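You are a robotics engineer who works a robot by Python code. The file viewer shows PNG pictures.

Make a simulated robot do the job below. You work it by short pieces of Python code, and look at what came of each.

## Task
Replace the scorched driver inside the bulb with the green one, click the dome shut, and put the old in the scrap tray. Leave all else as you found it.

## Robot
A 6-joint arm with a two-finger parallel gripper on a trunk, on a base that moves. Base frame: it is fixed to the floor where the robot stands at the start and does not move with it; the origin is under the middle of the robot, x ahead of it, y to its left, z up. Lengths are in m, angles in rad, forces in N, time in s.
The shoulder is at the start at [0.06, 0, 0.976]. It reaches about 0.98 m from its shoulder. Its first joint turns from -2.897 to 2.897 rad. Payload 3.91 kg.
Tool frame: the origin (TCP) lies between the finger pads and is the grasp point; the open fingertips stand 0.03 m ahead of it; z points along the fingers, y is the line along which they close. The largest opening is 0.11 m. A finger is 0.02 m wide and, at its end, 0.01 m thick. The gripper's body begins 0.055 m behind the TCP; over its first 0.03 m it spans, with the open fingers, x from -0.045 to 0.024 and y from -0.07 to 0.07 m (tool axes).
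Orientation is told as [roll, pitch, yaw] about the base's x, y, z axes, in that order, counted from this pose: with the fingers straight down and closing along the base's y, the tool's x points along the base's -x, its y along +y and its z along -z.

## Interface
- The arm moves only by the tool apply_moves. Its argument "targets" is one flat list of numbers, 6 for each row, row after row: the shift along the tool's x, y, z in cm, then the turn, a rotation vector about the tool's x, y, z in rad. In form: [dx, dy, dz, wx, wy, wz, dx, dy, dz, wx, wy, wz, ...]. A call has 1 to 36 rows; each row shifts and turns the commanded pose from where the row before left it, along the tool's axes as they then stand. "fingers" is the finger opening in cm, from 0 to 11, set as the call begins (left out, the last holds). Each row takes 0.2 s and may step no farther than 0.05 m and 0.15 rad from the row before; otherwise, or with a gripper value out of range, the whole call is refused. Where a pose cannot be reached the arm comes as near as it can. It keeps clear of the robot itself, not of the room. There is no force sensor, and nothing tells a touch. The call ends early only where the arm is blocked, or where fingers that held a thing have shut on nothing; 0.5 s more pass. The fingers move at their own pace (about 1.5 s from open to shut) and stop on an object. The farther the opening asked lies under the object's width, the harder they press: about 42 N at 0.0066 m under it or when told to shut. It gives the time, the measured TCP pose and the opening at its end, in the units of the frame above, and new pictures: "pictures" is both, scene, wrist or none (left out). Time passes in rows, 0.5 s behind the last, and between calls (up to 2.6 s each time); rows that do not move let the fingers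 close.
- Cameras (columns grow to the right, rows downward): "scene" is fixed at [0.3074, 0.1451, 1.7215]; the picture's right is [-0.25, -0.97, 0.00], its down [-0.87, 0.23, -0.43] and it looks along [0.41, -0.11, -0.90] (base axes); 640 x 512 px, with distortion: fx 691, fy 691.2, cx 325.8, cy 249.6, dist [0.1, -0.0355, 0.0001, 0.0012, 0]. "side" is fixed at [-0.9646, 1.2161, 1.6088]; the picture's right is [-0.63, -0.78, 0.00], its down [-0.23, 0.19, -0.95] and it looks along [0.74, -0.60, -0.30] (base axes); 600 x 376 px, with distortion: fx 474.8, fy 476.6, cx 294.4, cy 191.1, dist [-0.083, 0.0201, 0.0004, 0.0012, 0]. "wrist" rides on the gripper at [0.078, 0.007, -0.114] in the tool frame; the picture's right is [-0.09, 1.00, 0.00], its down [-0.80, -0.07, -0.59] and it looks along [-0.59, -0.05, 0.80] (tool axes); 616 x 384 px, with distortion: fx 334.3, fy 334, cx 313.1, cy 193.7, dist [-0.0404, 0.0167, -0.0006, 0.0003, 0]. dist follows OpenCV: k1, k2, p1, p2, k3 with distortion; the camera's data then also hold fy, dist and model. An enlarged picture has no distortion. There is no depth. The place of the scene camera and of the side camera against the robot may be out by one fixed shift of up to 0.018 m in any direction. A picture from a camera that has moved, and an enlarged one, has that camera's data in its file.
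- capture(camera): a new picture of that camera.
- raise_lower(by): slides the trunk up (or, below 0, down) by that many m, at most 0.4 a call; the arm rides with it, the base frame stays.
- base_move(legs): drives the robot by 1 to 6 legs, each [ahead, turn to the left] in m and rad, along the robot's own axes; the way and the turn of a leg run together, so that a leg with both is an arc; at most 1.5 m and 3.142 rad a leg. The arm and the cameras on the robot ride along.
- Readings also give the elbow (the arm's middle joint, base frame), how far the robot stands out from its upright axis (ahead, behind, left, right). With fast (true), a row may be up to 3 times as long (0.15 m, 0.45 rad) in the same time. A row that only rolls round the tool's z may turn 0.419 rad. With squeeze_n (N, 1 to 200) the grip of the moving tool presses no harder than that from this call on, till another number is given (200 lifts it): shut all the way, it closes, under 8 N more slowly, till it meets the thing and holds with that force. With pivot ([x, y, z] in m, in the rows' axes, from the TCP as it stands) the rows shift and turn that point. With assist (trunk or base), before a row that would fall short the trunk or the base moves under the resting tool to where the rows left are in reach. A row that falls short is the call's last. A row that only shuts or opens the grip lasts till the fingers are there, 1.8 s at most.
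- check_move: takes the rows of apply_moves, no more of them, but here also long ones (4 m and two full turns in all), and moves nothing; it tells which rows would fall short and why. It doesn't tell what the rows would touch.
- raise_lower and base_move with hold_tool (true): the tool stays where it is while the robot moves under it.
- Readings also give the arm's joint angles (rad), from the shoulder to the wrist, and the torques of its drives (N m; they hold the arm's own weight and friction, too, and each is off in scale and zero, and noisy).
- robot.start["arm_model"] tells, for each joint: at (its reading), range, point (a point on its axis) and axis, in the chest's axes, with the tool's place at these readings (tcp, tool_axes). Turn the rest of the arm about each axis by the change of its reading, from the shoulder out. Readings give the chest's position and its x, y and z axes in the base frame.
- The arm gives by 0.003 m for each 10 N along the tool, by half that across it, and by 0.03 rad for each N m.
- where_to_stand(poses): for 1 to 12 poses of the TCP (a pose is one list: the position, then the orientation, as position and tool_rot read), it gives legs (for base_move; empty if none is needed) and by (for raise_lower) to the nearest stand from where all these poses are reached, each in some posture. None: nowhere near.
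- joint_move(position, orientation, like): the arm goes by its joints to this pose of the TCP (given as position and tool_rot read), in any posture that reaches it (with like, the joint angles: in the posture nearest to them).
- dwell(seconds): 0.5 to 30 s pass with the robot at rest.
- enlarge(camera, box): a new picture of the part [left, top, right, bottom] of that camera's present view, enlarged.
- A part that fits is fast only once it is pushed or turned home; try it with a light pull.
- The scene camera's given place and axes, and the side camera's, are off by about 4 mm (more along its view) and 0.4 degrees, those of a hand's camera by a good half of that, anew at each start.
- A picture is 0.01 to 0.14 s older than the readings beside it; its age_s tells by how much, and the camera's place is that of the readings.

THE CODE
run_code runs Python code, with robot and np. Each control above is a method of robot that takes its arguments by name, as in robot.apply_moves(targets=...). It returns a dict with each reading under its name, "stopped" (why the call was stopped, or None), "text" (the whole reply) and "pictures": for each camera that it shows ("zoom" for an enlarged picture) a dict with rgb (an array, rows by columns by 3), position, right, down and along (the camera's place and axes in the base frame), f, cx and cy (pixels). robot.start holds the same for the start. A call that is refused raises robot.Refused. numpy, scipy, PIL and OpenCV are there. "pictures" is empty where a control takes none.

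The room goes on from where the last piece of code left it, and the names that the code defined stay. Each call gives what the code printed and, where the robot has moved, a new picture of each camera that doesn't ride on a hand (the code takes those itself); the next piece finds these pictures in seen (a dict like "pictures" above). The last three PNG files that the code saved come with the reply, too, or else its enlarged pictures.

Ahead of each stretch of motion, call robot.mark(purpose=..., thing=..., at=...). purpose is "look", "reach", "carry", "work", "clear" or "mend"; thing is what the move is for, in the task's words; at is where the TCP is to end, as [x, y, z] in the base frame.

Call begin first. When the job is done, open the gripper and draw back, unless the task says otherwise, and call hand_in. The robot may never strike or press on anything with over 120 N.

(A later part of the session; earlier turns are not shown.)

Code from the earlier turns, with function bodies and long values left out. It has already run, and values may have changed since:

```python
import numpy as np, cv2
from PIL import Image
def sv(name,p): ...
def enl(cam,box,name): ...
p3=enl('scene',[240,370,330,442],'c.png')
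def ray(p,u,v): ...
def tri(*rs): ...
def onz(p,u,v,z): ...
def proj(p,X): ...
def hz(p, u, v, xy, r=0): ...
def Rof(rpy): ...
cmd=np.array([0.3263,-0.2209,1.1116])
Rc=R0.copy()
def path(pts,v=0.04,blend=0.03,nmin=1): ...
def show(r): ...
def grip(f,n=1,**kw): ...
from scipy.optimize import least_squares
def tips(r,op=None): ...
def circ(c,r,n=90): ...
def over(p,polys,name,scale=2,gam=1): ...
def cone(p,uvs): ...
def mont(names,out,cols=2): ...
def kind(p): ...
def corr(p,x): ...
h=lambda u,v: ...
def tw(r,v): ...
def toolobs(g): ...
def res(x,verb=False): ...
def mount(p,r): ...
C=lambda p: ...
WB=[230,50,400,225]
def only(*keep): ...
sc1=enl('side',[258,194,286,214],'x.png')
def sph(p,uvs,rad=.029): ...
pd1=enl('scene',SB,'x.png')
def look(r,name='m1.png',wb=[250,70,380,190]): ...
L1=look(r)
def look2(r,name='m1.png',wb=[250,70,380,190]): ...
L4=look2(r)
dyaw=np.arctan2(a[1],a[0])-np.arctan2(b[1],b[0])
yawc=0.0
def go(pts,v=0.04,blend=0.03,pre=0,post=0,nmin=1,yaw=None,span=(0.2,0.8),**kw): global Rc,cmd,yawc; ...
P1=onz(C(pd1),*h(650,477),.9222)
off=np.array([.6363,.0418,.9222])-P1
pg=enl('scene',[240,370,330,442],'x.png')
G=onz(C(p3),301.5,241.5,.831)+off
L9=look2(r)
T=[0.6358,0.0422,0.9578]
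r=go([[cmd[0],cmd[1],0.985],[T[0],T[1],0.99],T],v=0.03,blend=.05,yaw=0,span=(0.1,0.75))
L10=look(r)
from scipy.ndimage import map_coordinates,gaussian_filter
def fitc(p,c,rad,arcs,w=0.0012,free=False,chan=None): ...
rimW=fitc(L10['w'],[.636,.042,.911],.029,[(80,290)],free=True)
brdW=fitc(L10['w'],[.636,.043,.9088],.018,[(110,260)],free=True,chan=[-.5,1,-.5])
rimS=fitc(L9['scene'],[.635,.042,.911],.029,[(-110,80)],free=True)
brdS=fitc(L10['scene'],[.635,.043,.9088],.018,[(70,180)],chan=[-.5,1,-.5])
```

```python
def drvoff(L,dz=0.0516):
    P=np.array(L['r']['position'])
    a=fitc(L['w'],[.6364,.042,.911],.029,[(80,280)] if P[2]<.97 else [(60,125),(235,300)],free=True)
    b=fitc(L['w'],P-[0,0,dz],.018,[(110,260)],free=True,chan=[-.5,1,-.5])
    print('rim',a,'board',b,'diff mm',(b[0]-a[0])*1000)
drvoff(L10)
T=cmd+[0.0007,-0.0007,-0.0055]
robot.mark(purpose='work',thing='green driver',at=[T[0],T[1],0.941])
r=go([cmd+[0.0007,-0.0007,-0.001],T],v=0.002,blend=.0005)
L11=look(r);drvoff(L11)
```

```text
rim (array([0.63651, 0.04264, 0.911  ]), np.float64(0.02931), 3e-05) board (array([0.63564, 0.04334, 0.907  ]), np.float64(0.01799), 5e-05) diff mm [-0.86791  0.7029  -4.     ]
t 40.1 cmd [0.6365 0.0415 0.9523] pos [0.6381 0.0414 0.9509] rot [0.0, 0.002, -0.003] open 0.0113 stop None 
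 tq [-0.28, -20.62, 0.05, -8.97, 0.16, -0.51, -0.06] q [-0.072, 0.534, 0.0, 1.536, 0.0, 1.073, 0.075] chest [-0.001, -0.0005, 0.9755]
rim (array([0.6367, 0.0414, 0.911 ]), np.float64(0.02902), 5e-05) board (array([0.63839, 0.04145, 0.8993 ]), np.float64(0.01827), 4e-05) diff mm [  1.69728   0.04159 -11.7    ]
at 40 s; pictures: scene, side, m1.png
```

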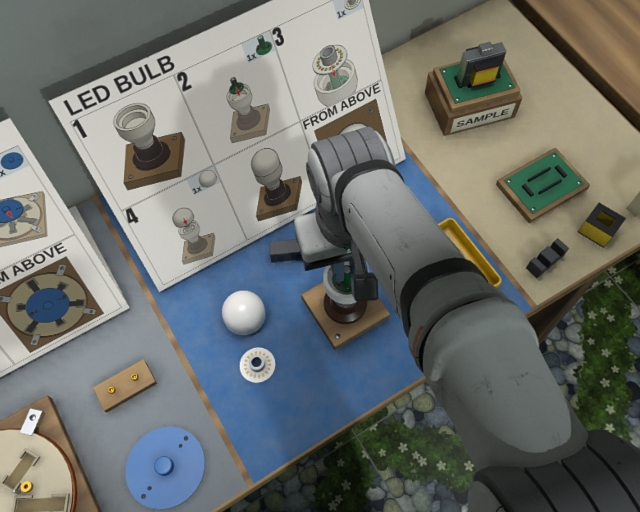

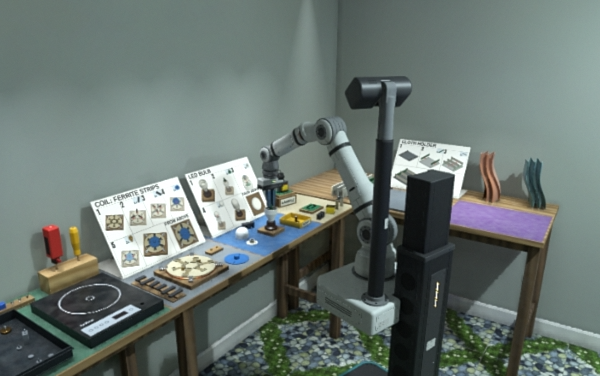

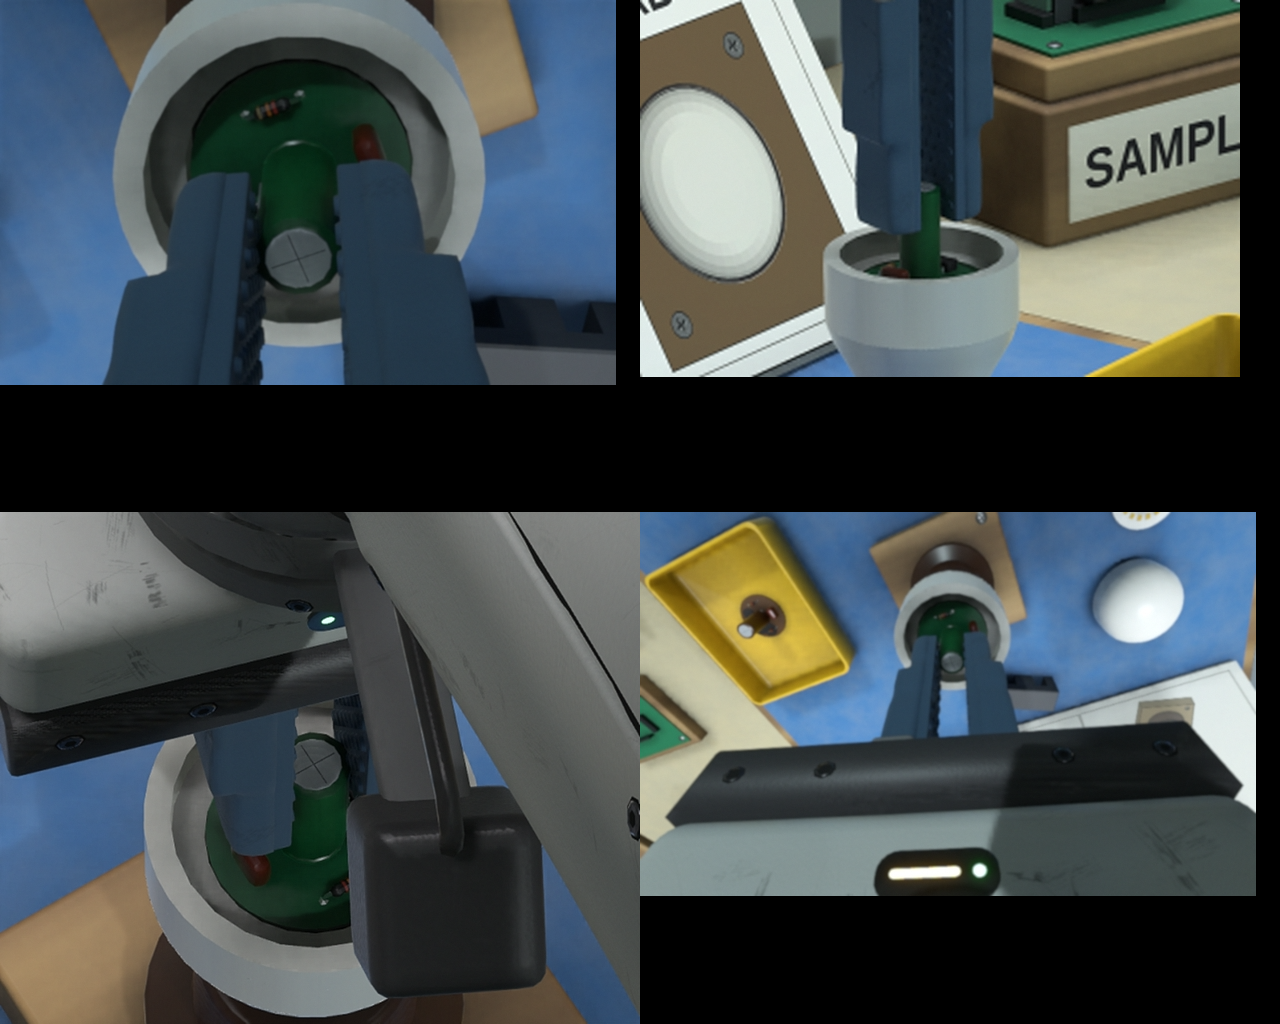

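```python
T=[0.6359,0.0415,0.9405]
robot.mark(purpose='work',thing='green driver',at=T)
r=go([cmd+[-0.0005,0,-0.001],T],v=0.004,blend=.0005)
L12=look(r)
```

```text
t 41.3 cmd [0.6359 0.0415 0.9405] pos [0.6364 0.0424 0.9422] rot [0.001, -0.006, -0.004] open 0.0113 stop None 
 tq [-0.06, -16.54, 0.05, -5.96, 0.01, -0.05, -0.02] q [-0.073, 0.539, 0.0, 1.553, 0.0, 1.044, 0.077] chest [-0.0012, -0.0005, 0.9757]
at 41 s; pictures: scene, side, m1.png
```

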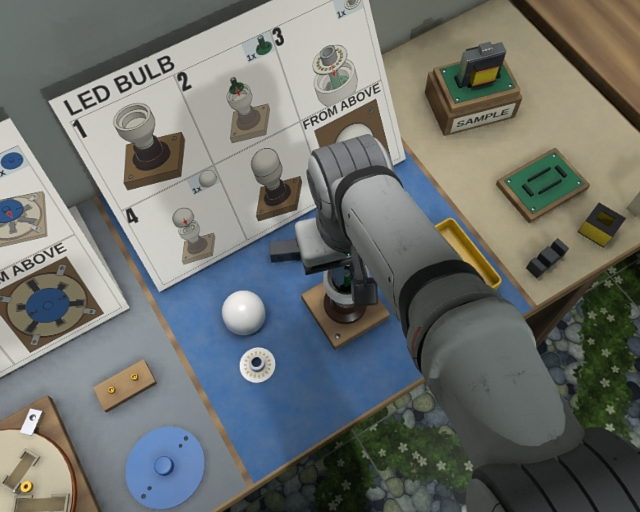

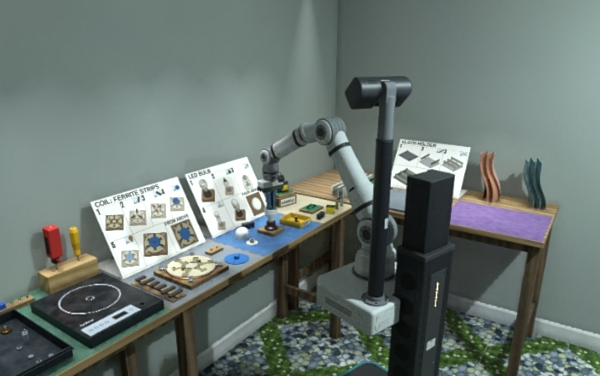

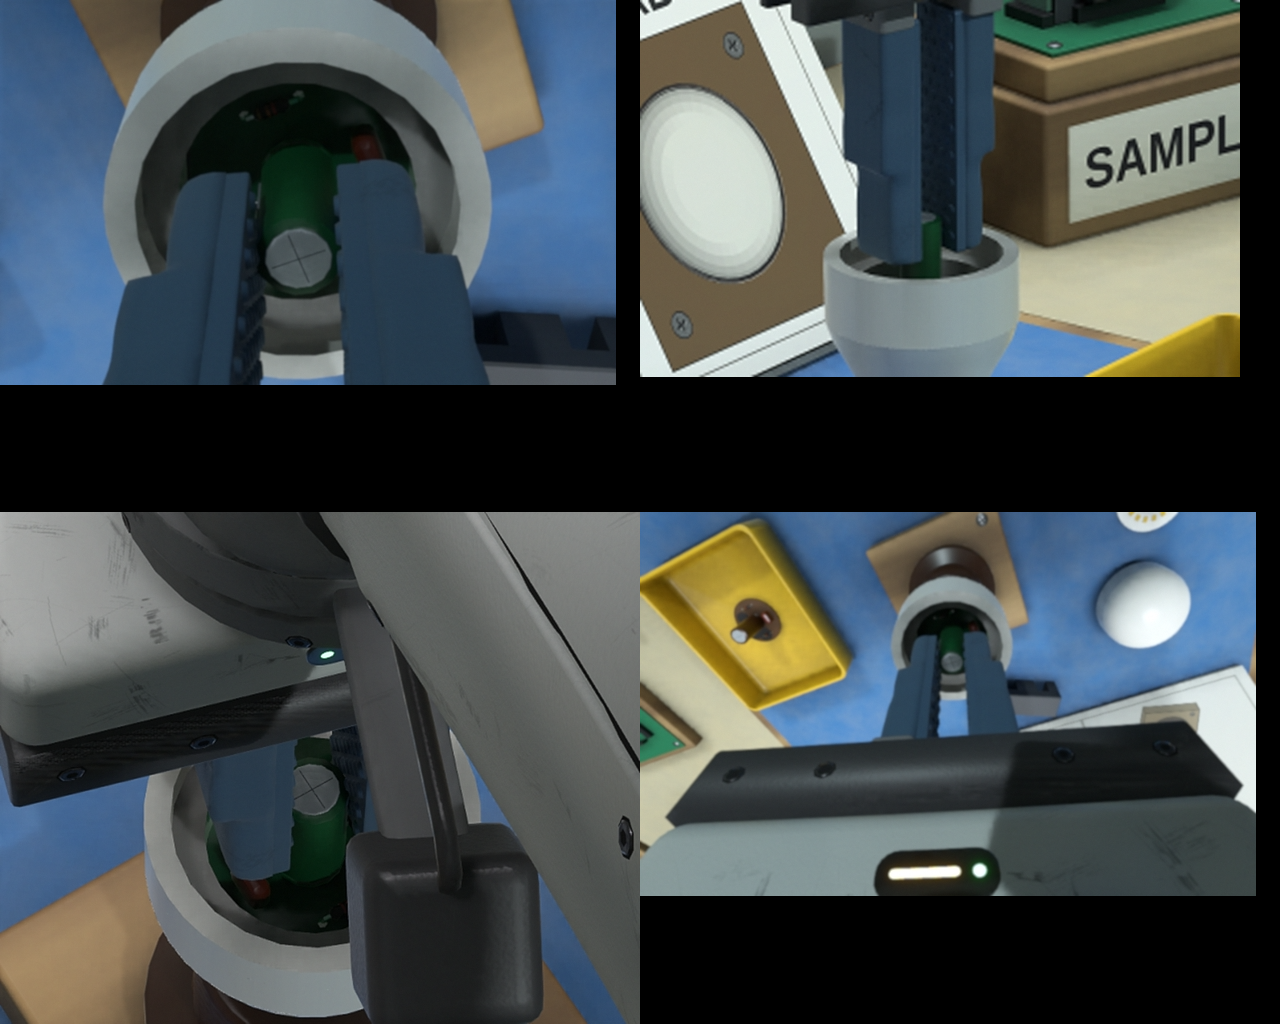

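```python
pp=enl('scene',[215,285,315,390],'x.png')
hub=fitc(pp,[.5873,.1783,.802],.0238,[(-80,80)],w=.002);print('plate',hub,hub[0]+off)
robot.mark(purpose='clear',thing='green driver',at=[cmd[0],cmd[1],0.975])
r=go([cmd+[0,0,0.0024]],fingers=3.0)
T=[0.588,0.178,0.8385]
robot.mark(purpose='reach',thing='LED plate',at=T)
r=go([[cmd[0],cmd[1],0.985],[T[0],T[1],0.96],T],v=0.03,blend=.06,fingers=3.4)
L13=look2(r)
```

```text
plate (array([0.5872 , 0.17803, 0.802  ]), 0.0238, 5e-05) [0.58852 0.17802 0.802  ]
t 42.1 cmd [0.6359 0.0415 0.9429] pos [0.6369 0.0411 0.9419] rot [-0.001, -0.004, -0.006] open 0.0249 stop None 
 tq [-0.86, -21.89, 0.13, -8.14, 0.2, 0.03, -0.06] q [-0.073, 0.541, 0.0, 1.555, -0.002, 1.042, 0.079] chest [-0.0006, -0.0006, 0.9754]
t 44.9 cmd [0.588  0.178  0.8385] pos [0.5882 0.179  0.8385] rot [0.0, -0.001, -0.004] open 0.0341 stop None 
 tq [-0.36, -21.02, 0.03, -7.16, 0.0, 0.07, -0.01] q [-0.326, 0.632, 0.0, 1.716, -0.002, 0.796, 0.33] chest [-0.0008, -0.0005, 0.9755]
at 45 s; pictures: scene, side, m1.png
```

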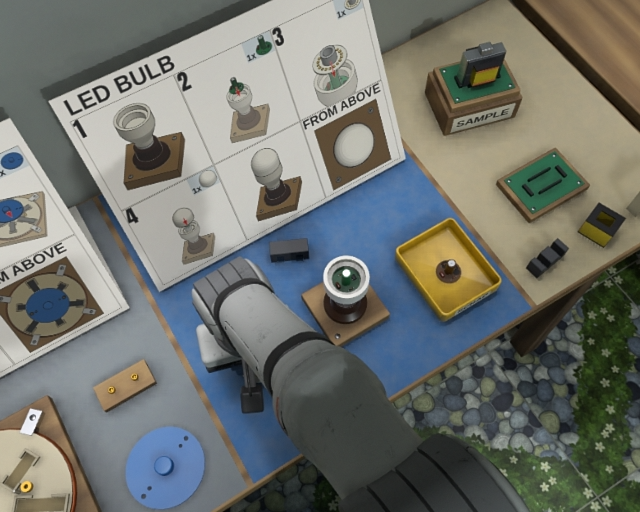

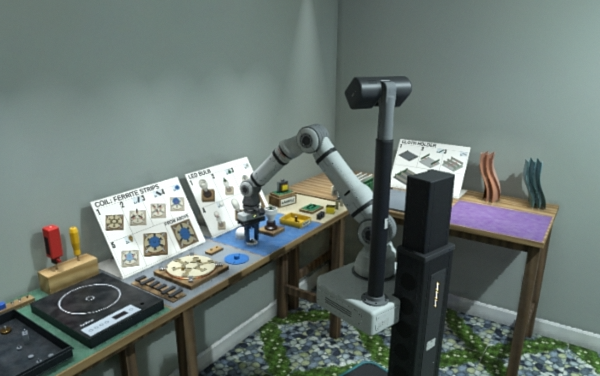

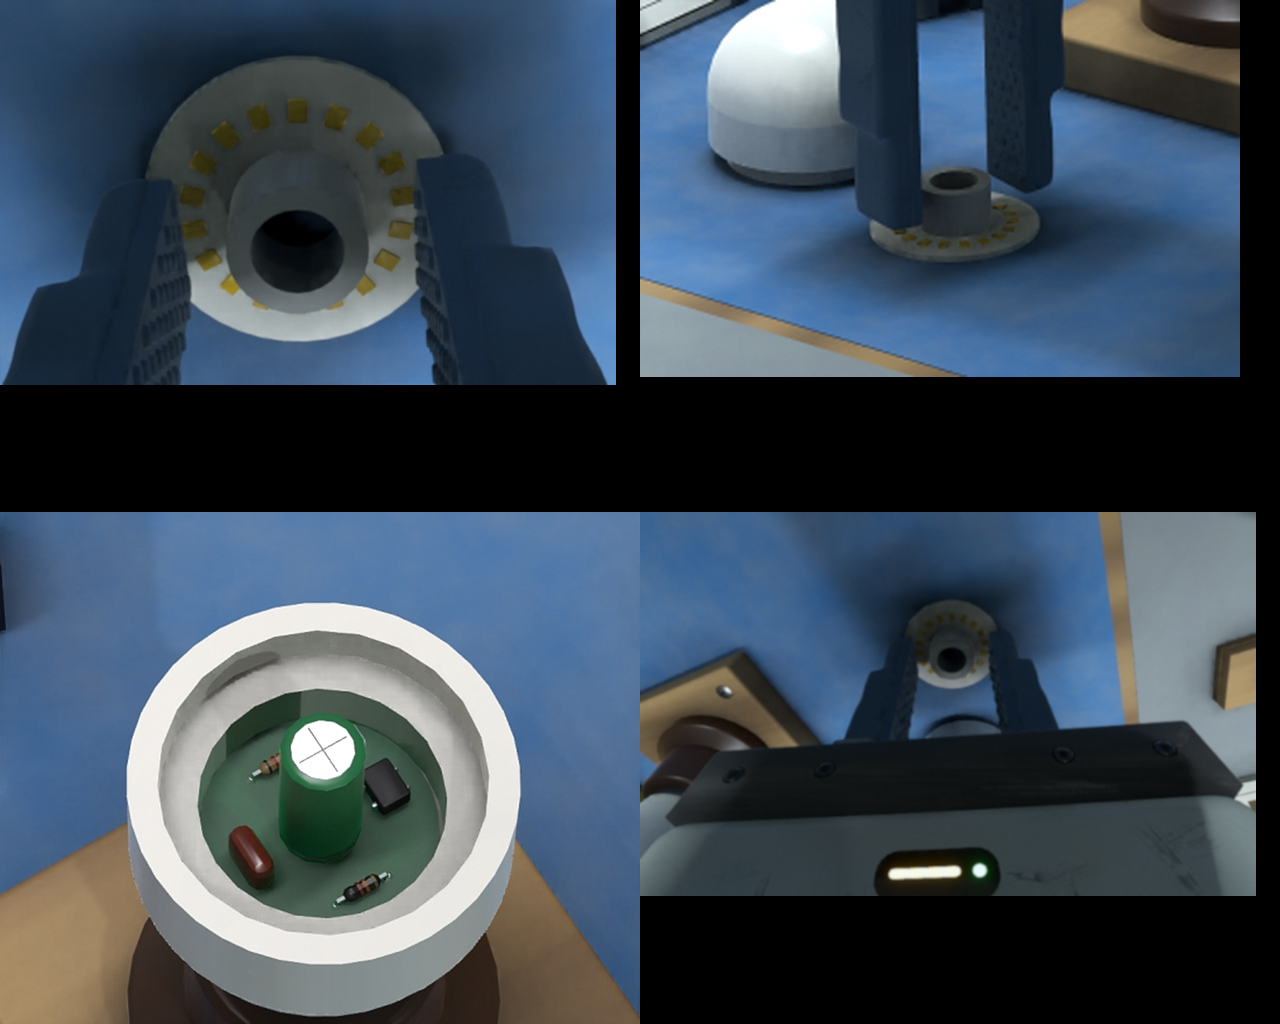

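```python
r=grip(0,squeeze_n=20)
T=[0.6355,0.0417,0.9648]
robot.mark(purpose='carry',thing='LED plate',at=T)
r=go([[cmd[0],cmd[1],0.985],[T[0],T[1],0.99],T],v=0.03,blend=.05)
L14=look(r)
def plateoff(L,dz=0.0385):
    P=np.array(L['r']['position'])
    a=fitc(L['w'],[.6364,.042,.911],.029,[(95,265)] if P[2]<.955 else [(85,150),(205,265)],free=True,w=.0015)
    b=fitc(L['w'],P-[0,0,dz],.0238,[(100,260)],free=True,w=.0015)
    s=fitc(L['scene'],P-off-[0,0,dz],.0238,[(75,180)],w=.0015)
    print('rim',a,'plate',b,'diff mm',(b[0]-a[0])*1000,'\n scene',s,(s[0]-rimS[0])*1000)
    over(C(L['w']),[circ(a[0],a[1]),circ(b[0],b[1])],'a.png',gam=.7)
plateoff(L14)
```

```text
t 47.0 cmd [0.588  0.178  0.8385] pos [0.588  0.1777 0.8392] rot [0.0, 0.0, -0.003] open 0.0189 stop None 
 tq [-0.66, -21.0, 0.06, -7.15, -0.07, 0.12, 0.04] q [-0.326, 0.632, 0.0, 1.712, -0.002, 0.798, 0.33] chest [-0.0006, -0.0004, 0.9755]
t 50.1 cmd [0.6355 0.0417 0.9648] pos [0.6351 0.0428 0.9656] rot [0.0, 0.0, -0.003] open 0.0189 stop None 
 tq [-0.21, -20.02, 0.05, -8.44, -0.01, 0.01, -0.02] q [-0.073, 0.517, 0.0, 1.525, -0.002, 1.101, 0.075] chest [-0.0008, -0.0005, 0.9755]
rim (array([0.636  , 0.04293, 0.911  ]), np.float64(0.02921), 6e-05) plate (array([0.63497, 0.04274, 0.9271 ]), np.float64(0.02393), 3e-05) diff mm [-1.02366 -0.18733 16.1    ] 
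 scene (array([0.63416, 0.04192, 0.9271 ]), 0.0238, 4e-05) [-0.81293  0.0672  16.1    ]
at 50 s; pictures: scene, side, m1.png, a.png
```

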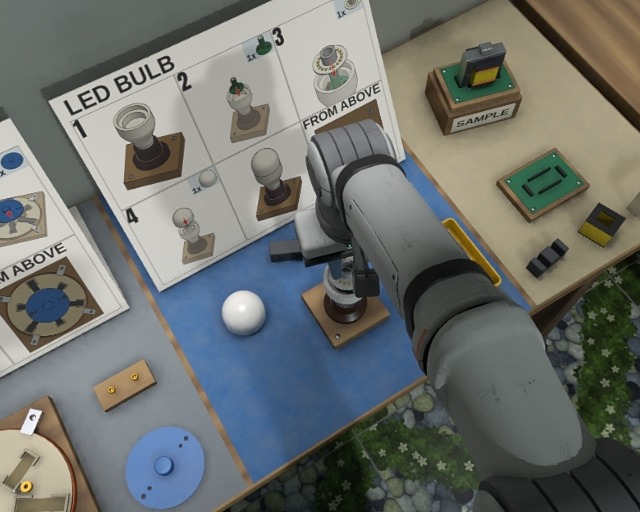

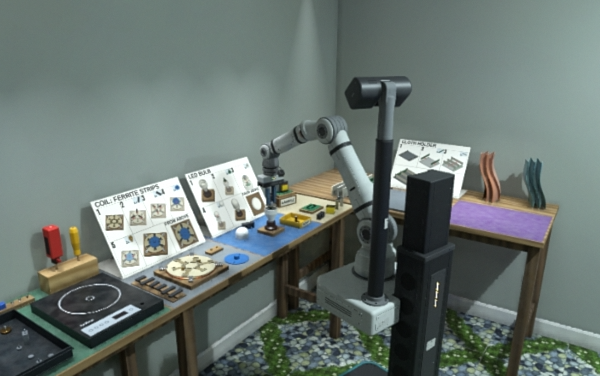

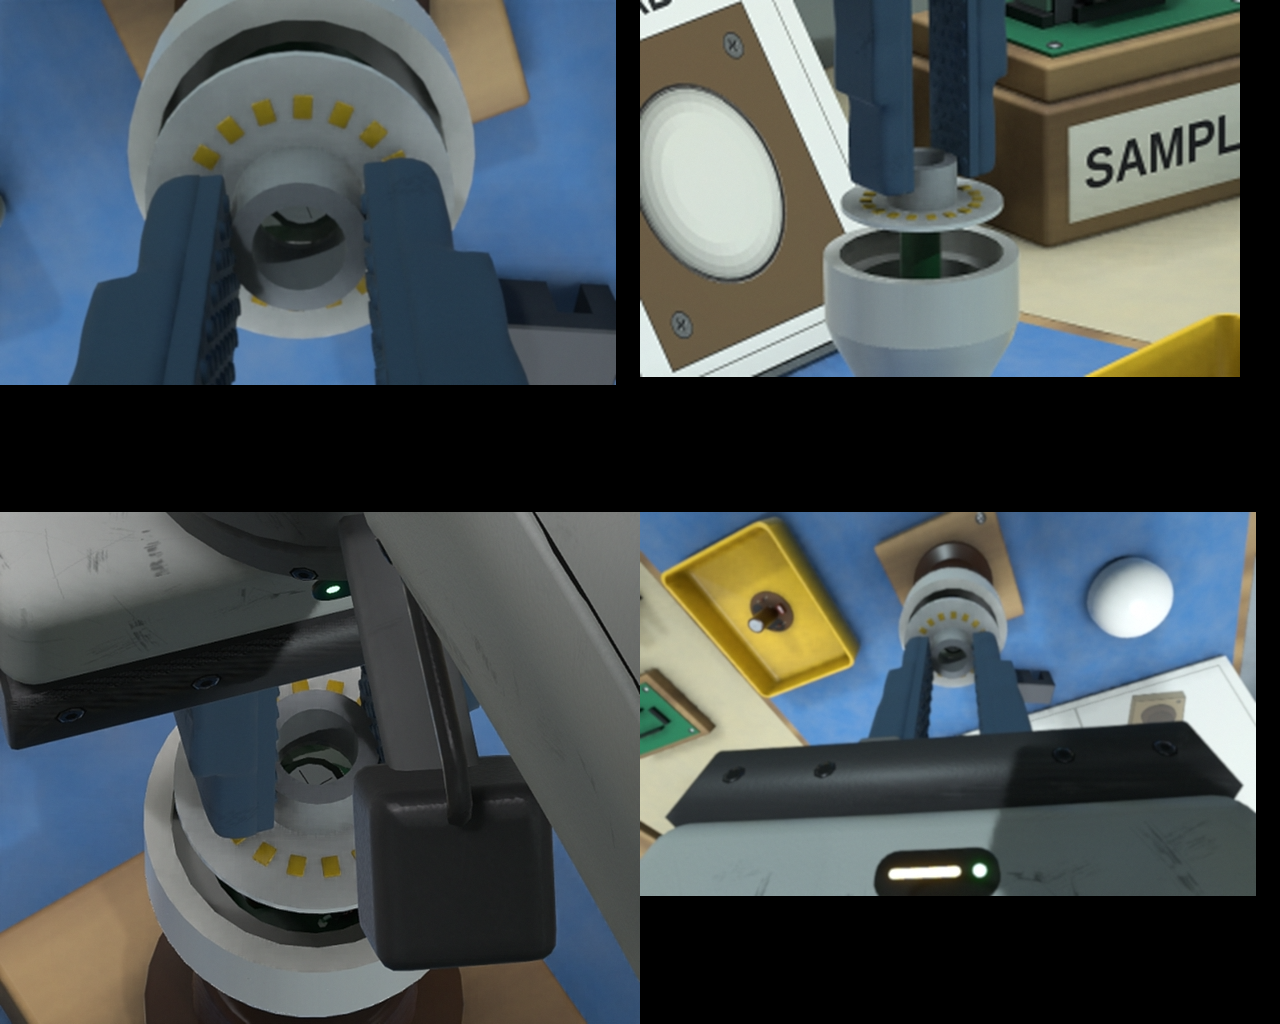

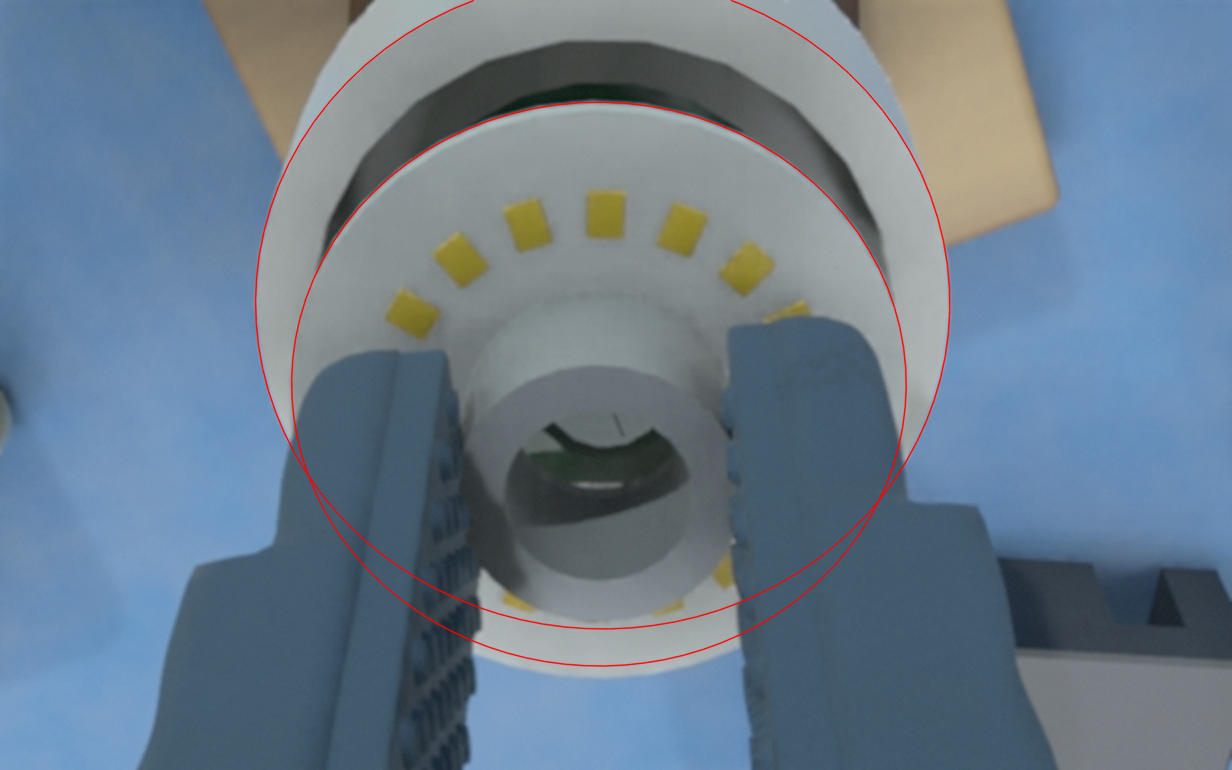

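```python
robot.mark(purpose='work',thing='LED plate',at=[0.636,0.0417,0.94])
r=go([cmd+[0.0005,0,-0.001],cmd+[0.0005,0,-0.0135]],v=0.004,blend=.0005)
L15=look(r);plateoff(L15,0.039)
```

```text
t 51.5 cmd [0.636  0.0417 0.9513] pos [0.6369 0.0418 0.9521] rot [0.0, 0.0, -0.003] open 0.0189 stop None 
 tq [-0.32, -20.86, 0.05, -7.81, 0.01, 0.0, 0.0] q [-0.073, 0.534, 0.0, 1.538, -0.002, 1.072, 0.075] chest [-0.0007, -0.0005, 0.9755]
rim (array([0.6367 , 0.04189, 0.911  ]), np.float64(0.02934), 3e-05) plate (array([0.63708, 0.04172, 0.9131 ]), np.float64(0.02406), 3e-05) diff mm [ 0.37903 -0.17138  2.1    ] 
 scene (array([0.63553, 0.04197, 0.9131 ]), 0.0238, 4e-05) [0.54902 0.1101  2.1    ]
at 52 s; pictures: scene, side, m1.png, a.png
```

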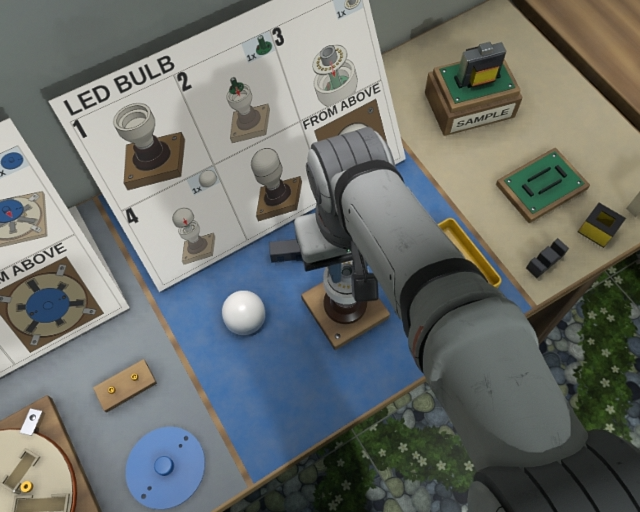

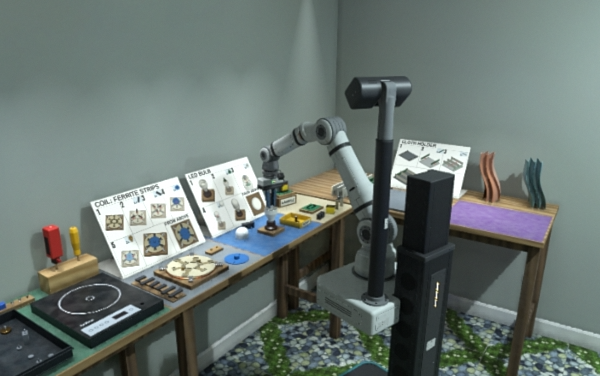

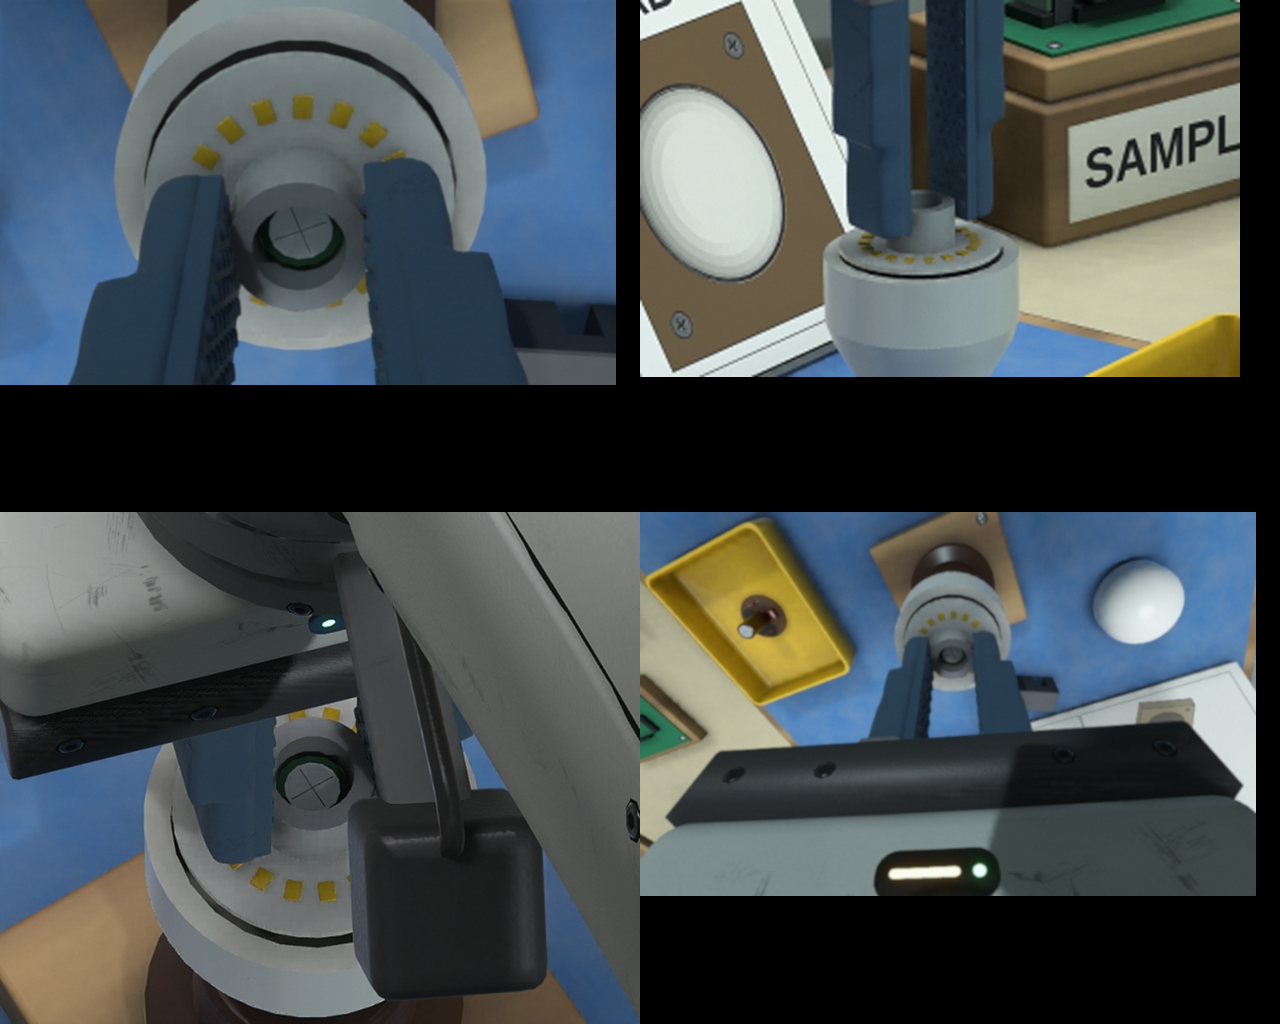

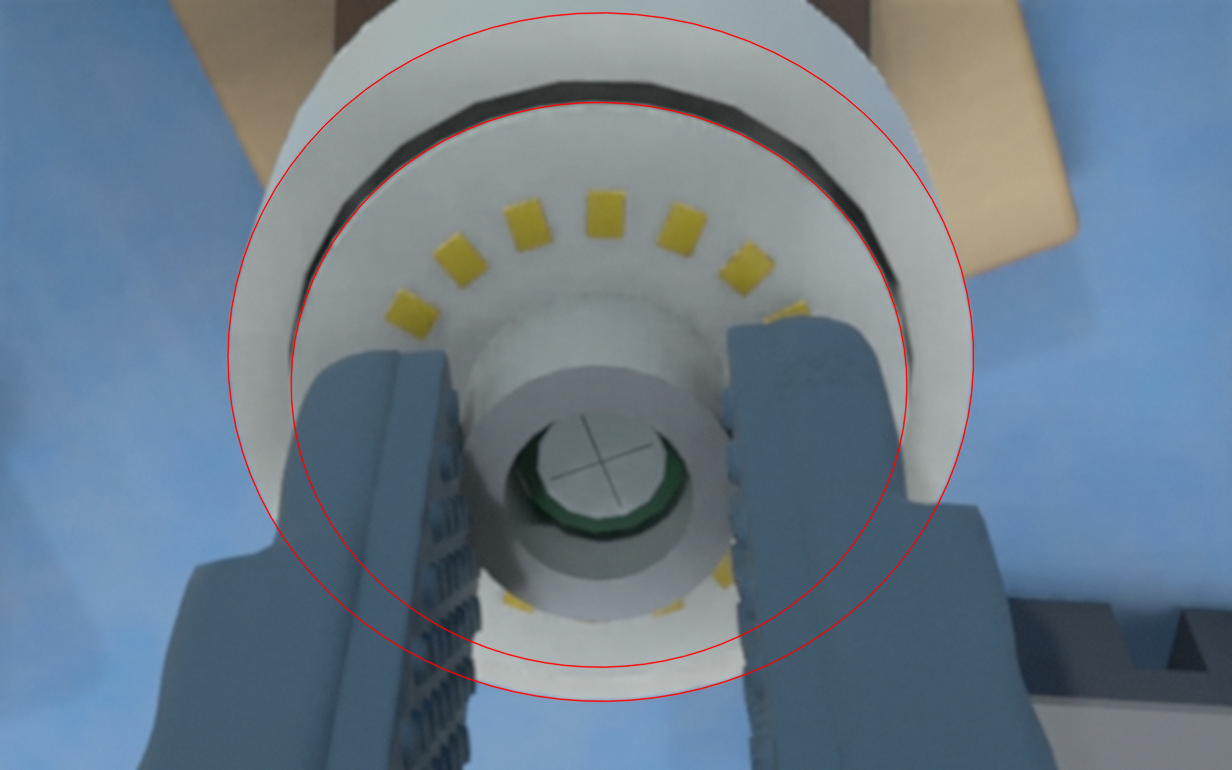

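```python
r=go([cmd+[-0.0005,0.0001,-0.0004],cmd+[-0.0005,0.0001,-0.005]],v=0.002,blend=.0003)
if r['joint torques'][1]<-19.3:
    r=go([[cmd[0],cmd[1],0.9400]],v=0.004)
L16=look(r)
```

```text
t 52.7 cmd [0.6355 0.0418 0.9463] pos [0.6355 0.0423 0.9463] rot [0.0, 0.0, -0.003] open 0.0189 stop None 
 tq [-0.28, -21.31, 0.09, -7.88, -0.01, -0.01, 0.01] q [-0.073, 0.536, 0.0, 1.548, -0.002, 1.059, 0.077] chest [-0.0007, -0.0005, 0.9755]
t 53.5 cmd [0.6355 0.0418 0.94  ] pos [0.6364 0.0419 0.9428] rot [0.0, -0.001, -0.003] open 0.0189 stop None 
 tq [0.78, -17.27, 0.0, -5.95, -0.29, 0.16, -0.04] q [-0.073, 0.541, 0.0, 1.552, -0.002, 1.049, 0.075] chest [-0.001, -0.0004, 0.9757]
at 54 s; pictures: scene, side, m1.png
```

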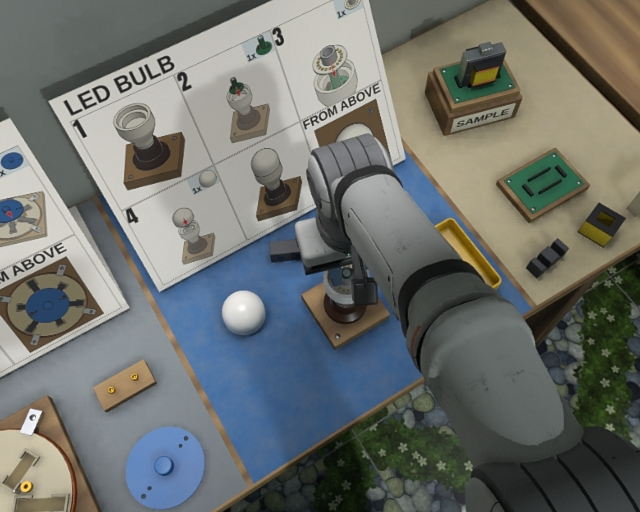

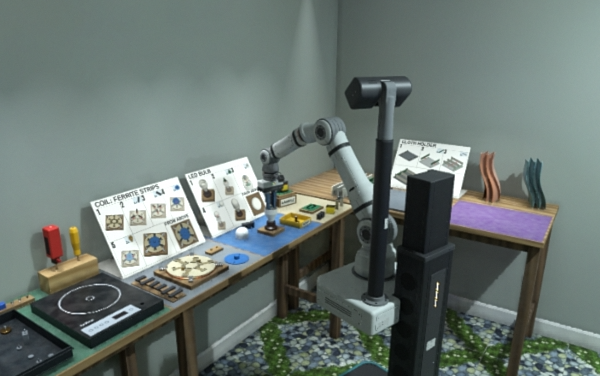

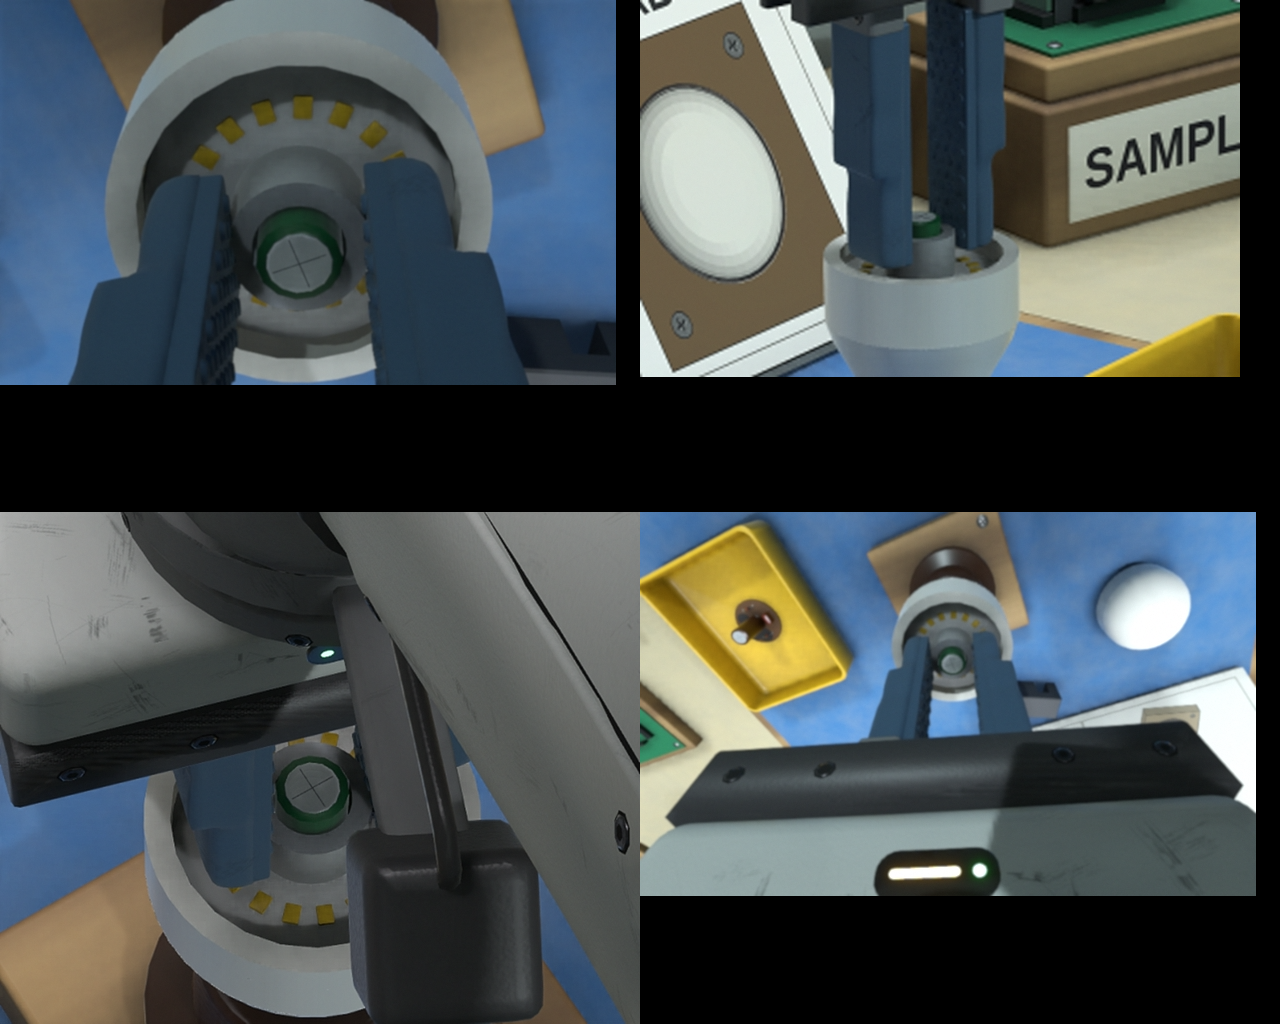

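```python
pq=enl('scene',[205,280,285,345],'x.png');im=pq['rgb'].astype(float)
m=((im[...,0]>0.8*im[...,2])&(im[...,0]>90)).astype(np.uint8);n,lab=cv2.connectedComponents(m);m=(lab==lab[256,320]).astype(np.uint8)
ct=max(cv2.findContours(m,cv2.RETR_EXTERNAL,cv2.CHAIN_APPROX_NONE)[0],key=len)[:,0];top=ct[ct[:,1]<ct[:,1].min()+150][::8]
c_,a_=cone(C(pq),top);Dm=c_[0]+c_[1]*(0.8195-c_[0][2])/c_[1][2];print(Dm+off,np.sin(a_)*np.linalg.norm(Dm-c_[0]))
Dm=Dm+off
assert np.linalg.norm(Dm[:2]-[.661,.179])<.003
robot.mark(purpose='clear',thing='LED plate',at=[cmd[0],cmd[1],0.975])
r=go([cmd+[0,0,0.003]],fingers=2.8)
T=[Dm[0]-0.0007,Dm[1],0.842]
robot.mark(purpose='reach',thing='dome',at=T)
r=go([[cmd[0],cmd[1],0.985],[T[0],T[1],0.96],T],v=0.03,blend=.06,fingers=8)
L17=look2(r,wb=WB)
```

```text
[0.6608  0.18005 0.8195 ] 0.02866954034609062
t 54.3 cmd [0.6355 0.0418 0.943 ] pos [0.6365 0.0418 0.9428] rot [0.0, -0.001, -0.003] open 0.0277 stop None 
 tq [-0.28, -21.3, 0.02, -8.25, 0.0, 0.14, -0.03] q [-0.073, 0.541, 0.0, 1.552, -0.002, 1.051, 0.075] chest [-0.0007, -0.0005, 0.9755]
t 57.2 cmd [0.6601  0.18005 0.842  ] pos [0.662  0.1794 0.841 ] rot [0.0, -0.001, -0.003] open 0.0796 stop None 
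 tq [-0.86, -23.84, -0.14, -7.7, 0.04, 0.15, 0.04] q [-0.291, 0.775, 0.0, 1.431, -0.002, 0.935, 0.295] chest [-0.0008, -0.0005, 0.9755]
at 57 s; pictures: scene, side, m1.png
```

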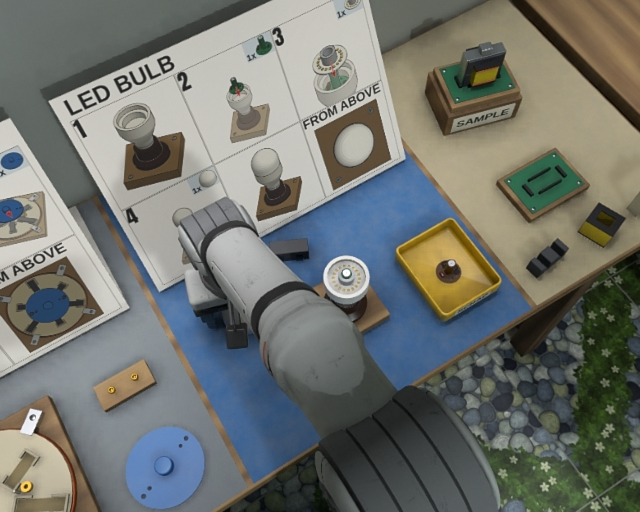

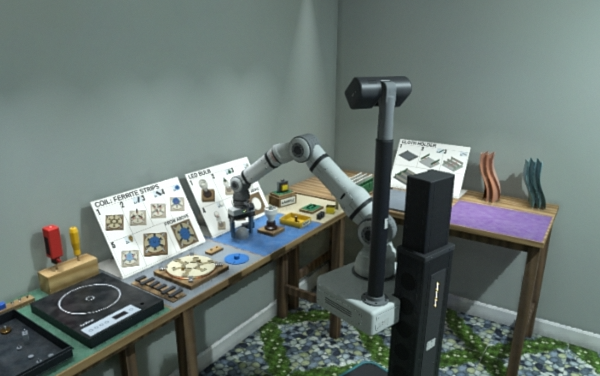

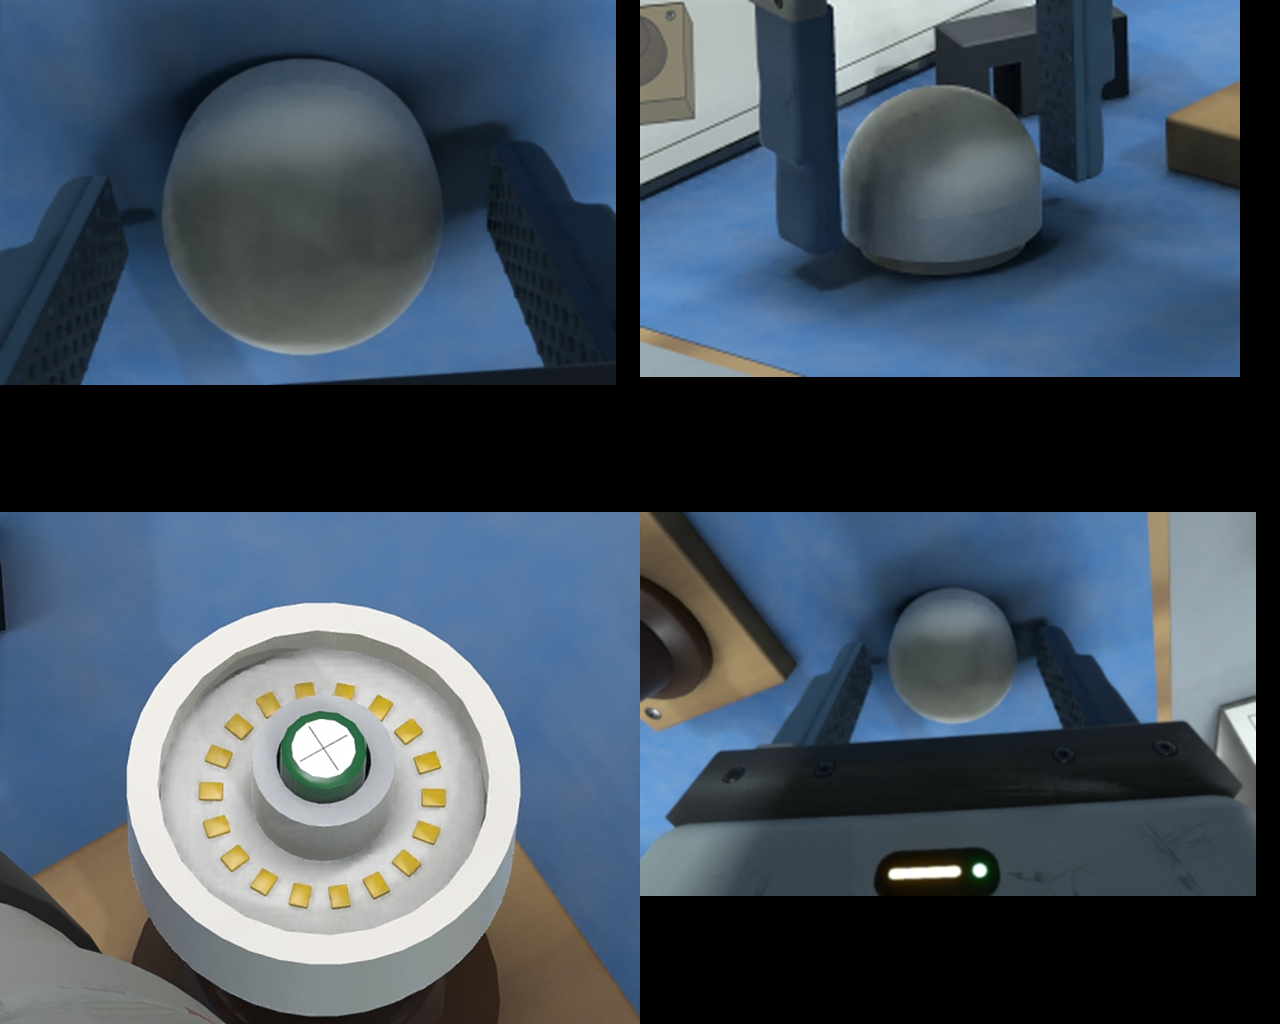

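```python
sn=enl('side',[258,194,286,214],'x.png')
ims=[cv2.resize(np.asarray(p['rgb'])[195:300,215:385],None,fx=4,fy=4,interpolation=cv2.INTER_CUBIC) for p in (sc1,sn,L1['side'],L16['side'])]
Image.fromarray(np.vstack([np.hstack(ims[:2]),np.hstack(ims[2:])]).astype(np.uint8)).save('a.png');only('a.png')
```

```text
at 57 s; pictures: a.png
```

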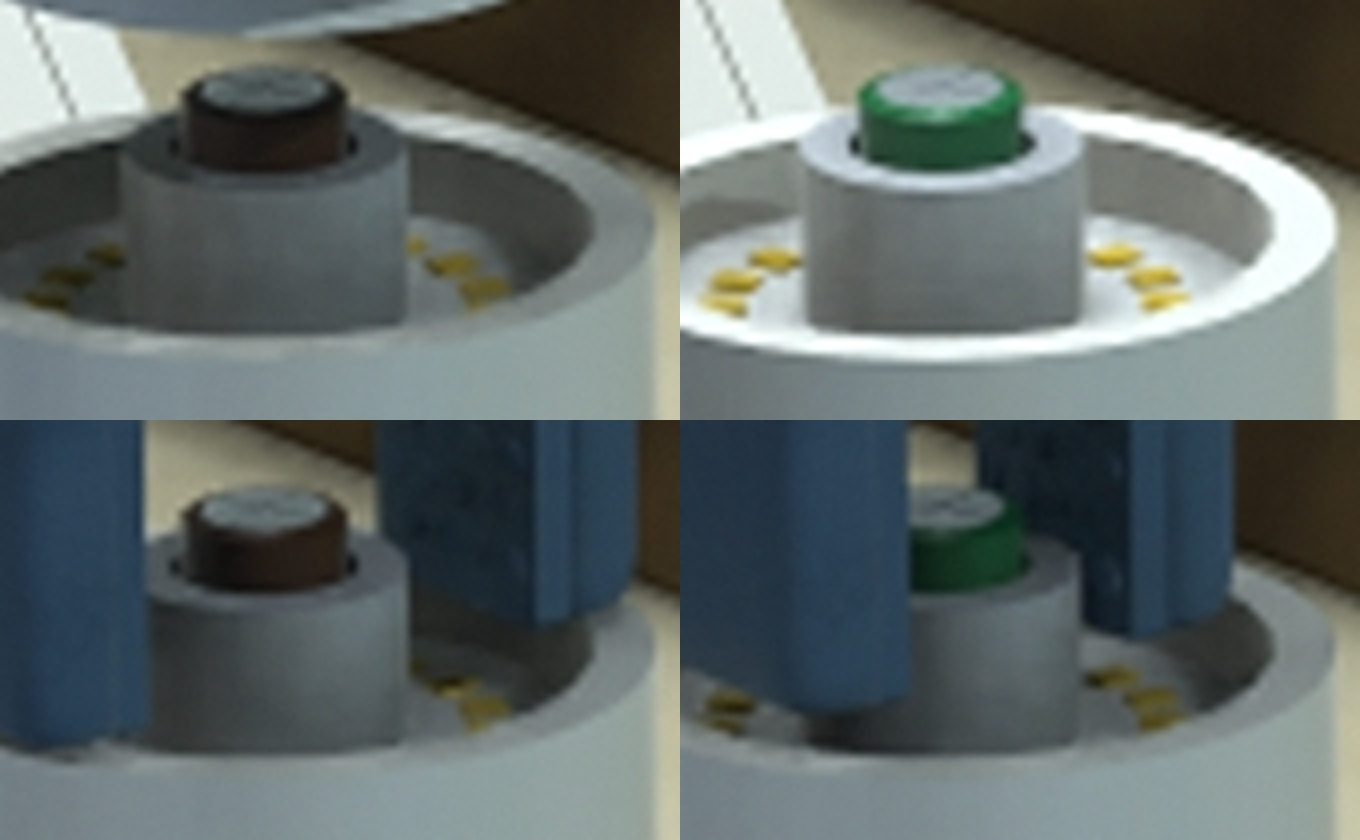

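```python
r=grip(0,squeeze_n=35)
T=[0.6358,0.0418,0.9558]
robot.mark(purpose='carry',thing='dome',at=T)
r=go([[cmd[0],cmd[1],0.99],[T[0],T[1],0.995],T],v=0.03,blend=.05)
L18=look(r,wb=WB)
def domeoff(L):
    z=L['r']['position'][2]-0.036
    s=fitc(L['scene'],[.635,.042,z],.029,[(115,180)],w=.0012);print('scene',s,(s[0]-rimS[0])*1000)
    a=fitc(L['w'],[.6364,.042,z],.029,[(115,245)],w=.0012,free=True);b=fitc(L['w'],[.6364,.042,.911],.029,[(115,245)],w=.0012,free=True);print(a,b,(a[0]-b[0])*1000)
    over(C(L['w']),[circ(a[0],a[1]),circ(b[0],b[1])],'a.png',gam=.8);over(C(L['side']),[],'b.png')
domeoff(L18)
```

```text
t 58.4 cmd [0.6601  0.18005 0.842  ] pos [0.6617 0.1799 0.8413] rot [0.0, -0.001, -0.003] open 0.0557 stop None 
 tq [-0.47, -24.36, -0.01, -7.28, 0.03, 0.06, 0.03] q [-0.291, 0.773, 0.0, 1.431, -0.002, 0.935, 0.295] chest [-0.0007, -0.0005, 0.9755]
t 61.5 cmd [0.6358 0.0418 0.9558] pos [0.6359 0.042  0.9563] rot [0.0, -0.001, -0.003] open 0.0557 stop None 
 tq [-0.19, -21.47, -0.01, -8.04, -0.02, -0.02, -0.02] q [-0.073, 0.527, 0.0, 1.538, -0.002, 1.077, 0.077] chest [-0.0008, -0.0005, 0.9755]
scene (array([0.63429, 0.04233, 0.9203 ]), 0.029, 3e-05) [-0.6905   0.47437  9.3    ]
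(array([0.63546, 0.04191, 0.9203 ]), np.float64(0.02909), 3e-05) (array([0.63573, 0.04152, 0.911  ]), np.float64(0.02858), 7e-05) [-0.27195  0.3887   9.3    ]
at 61 s; pictures: scene, side, m1.png, a.png, b.png
```

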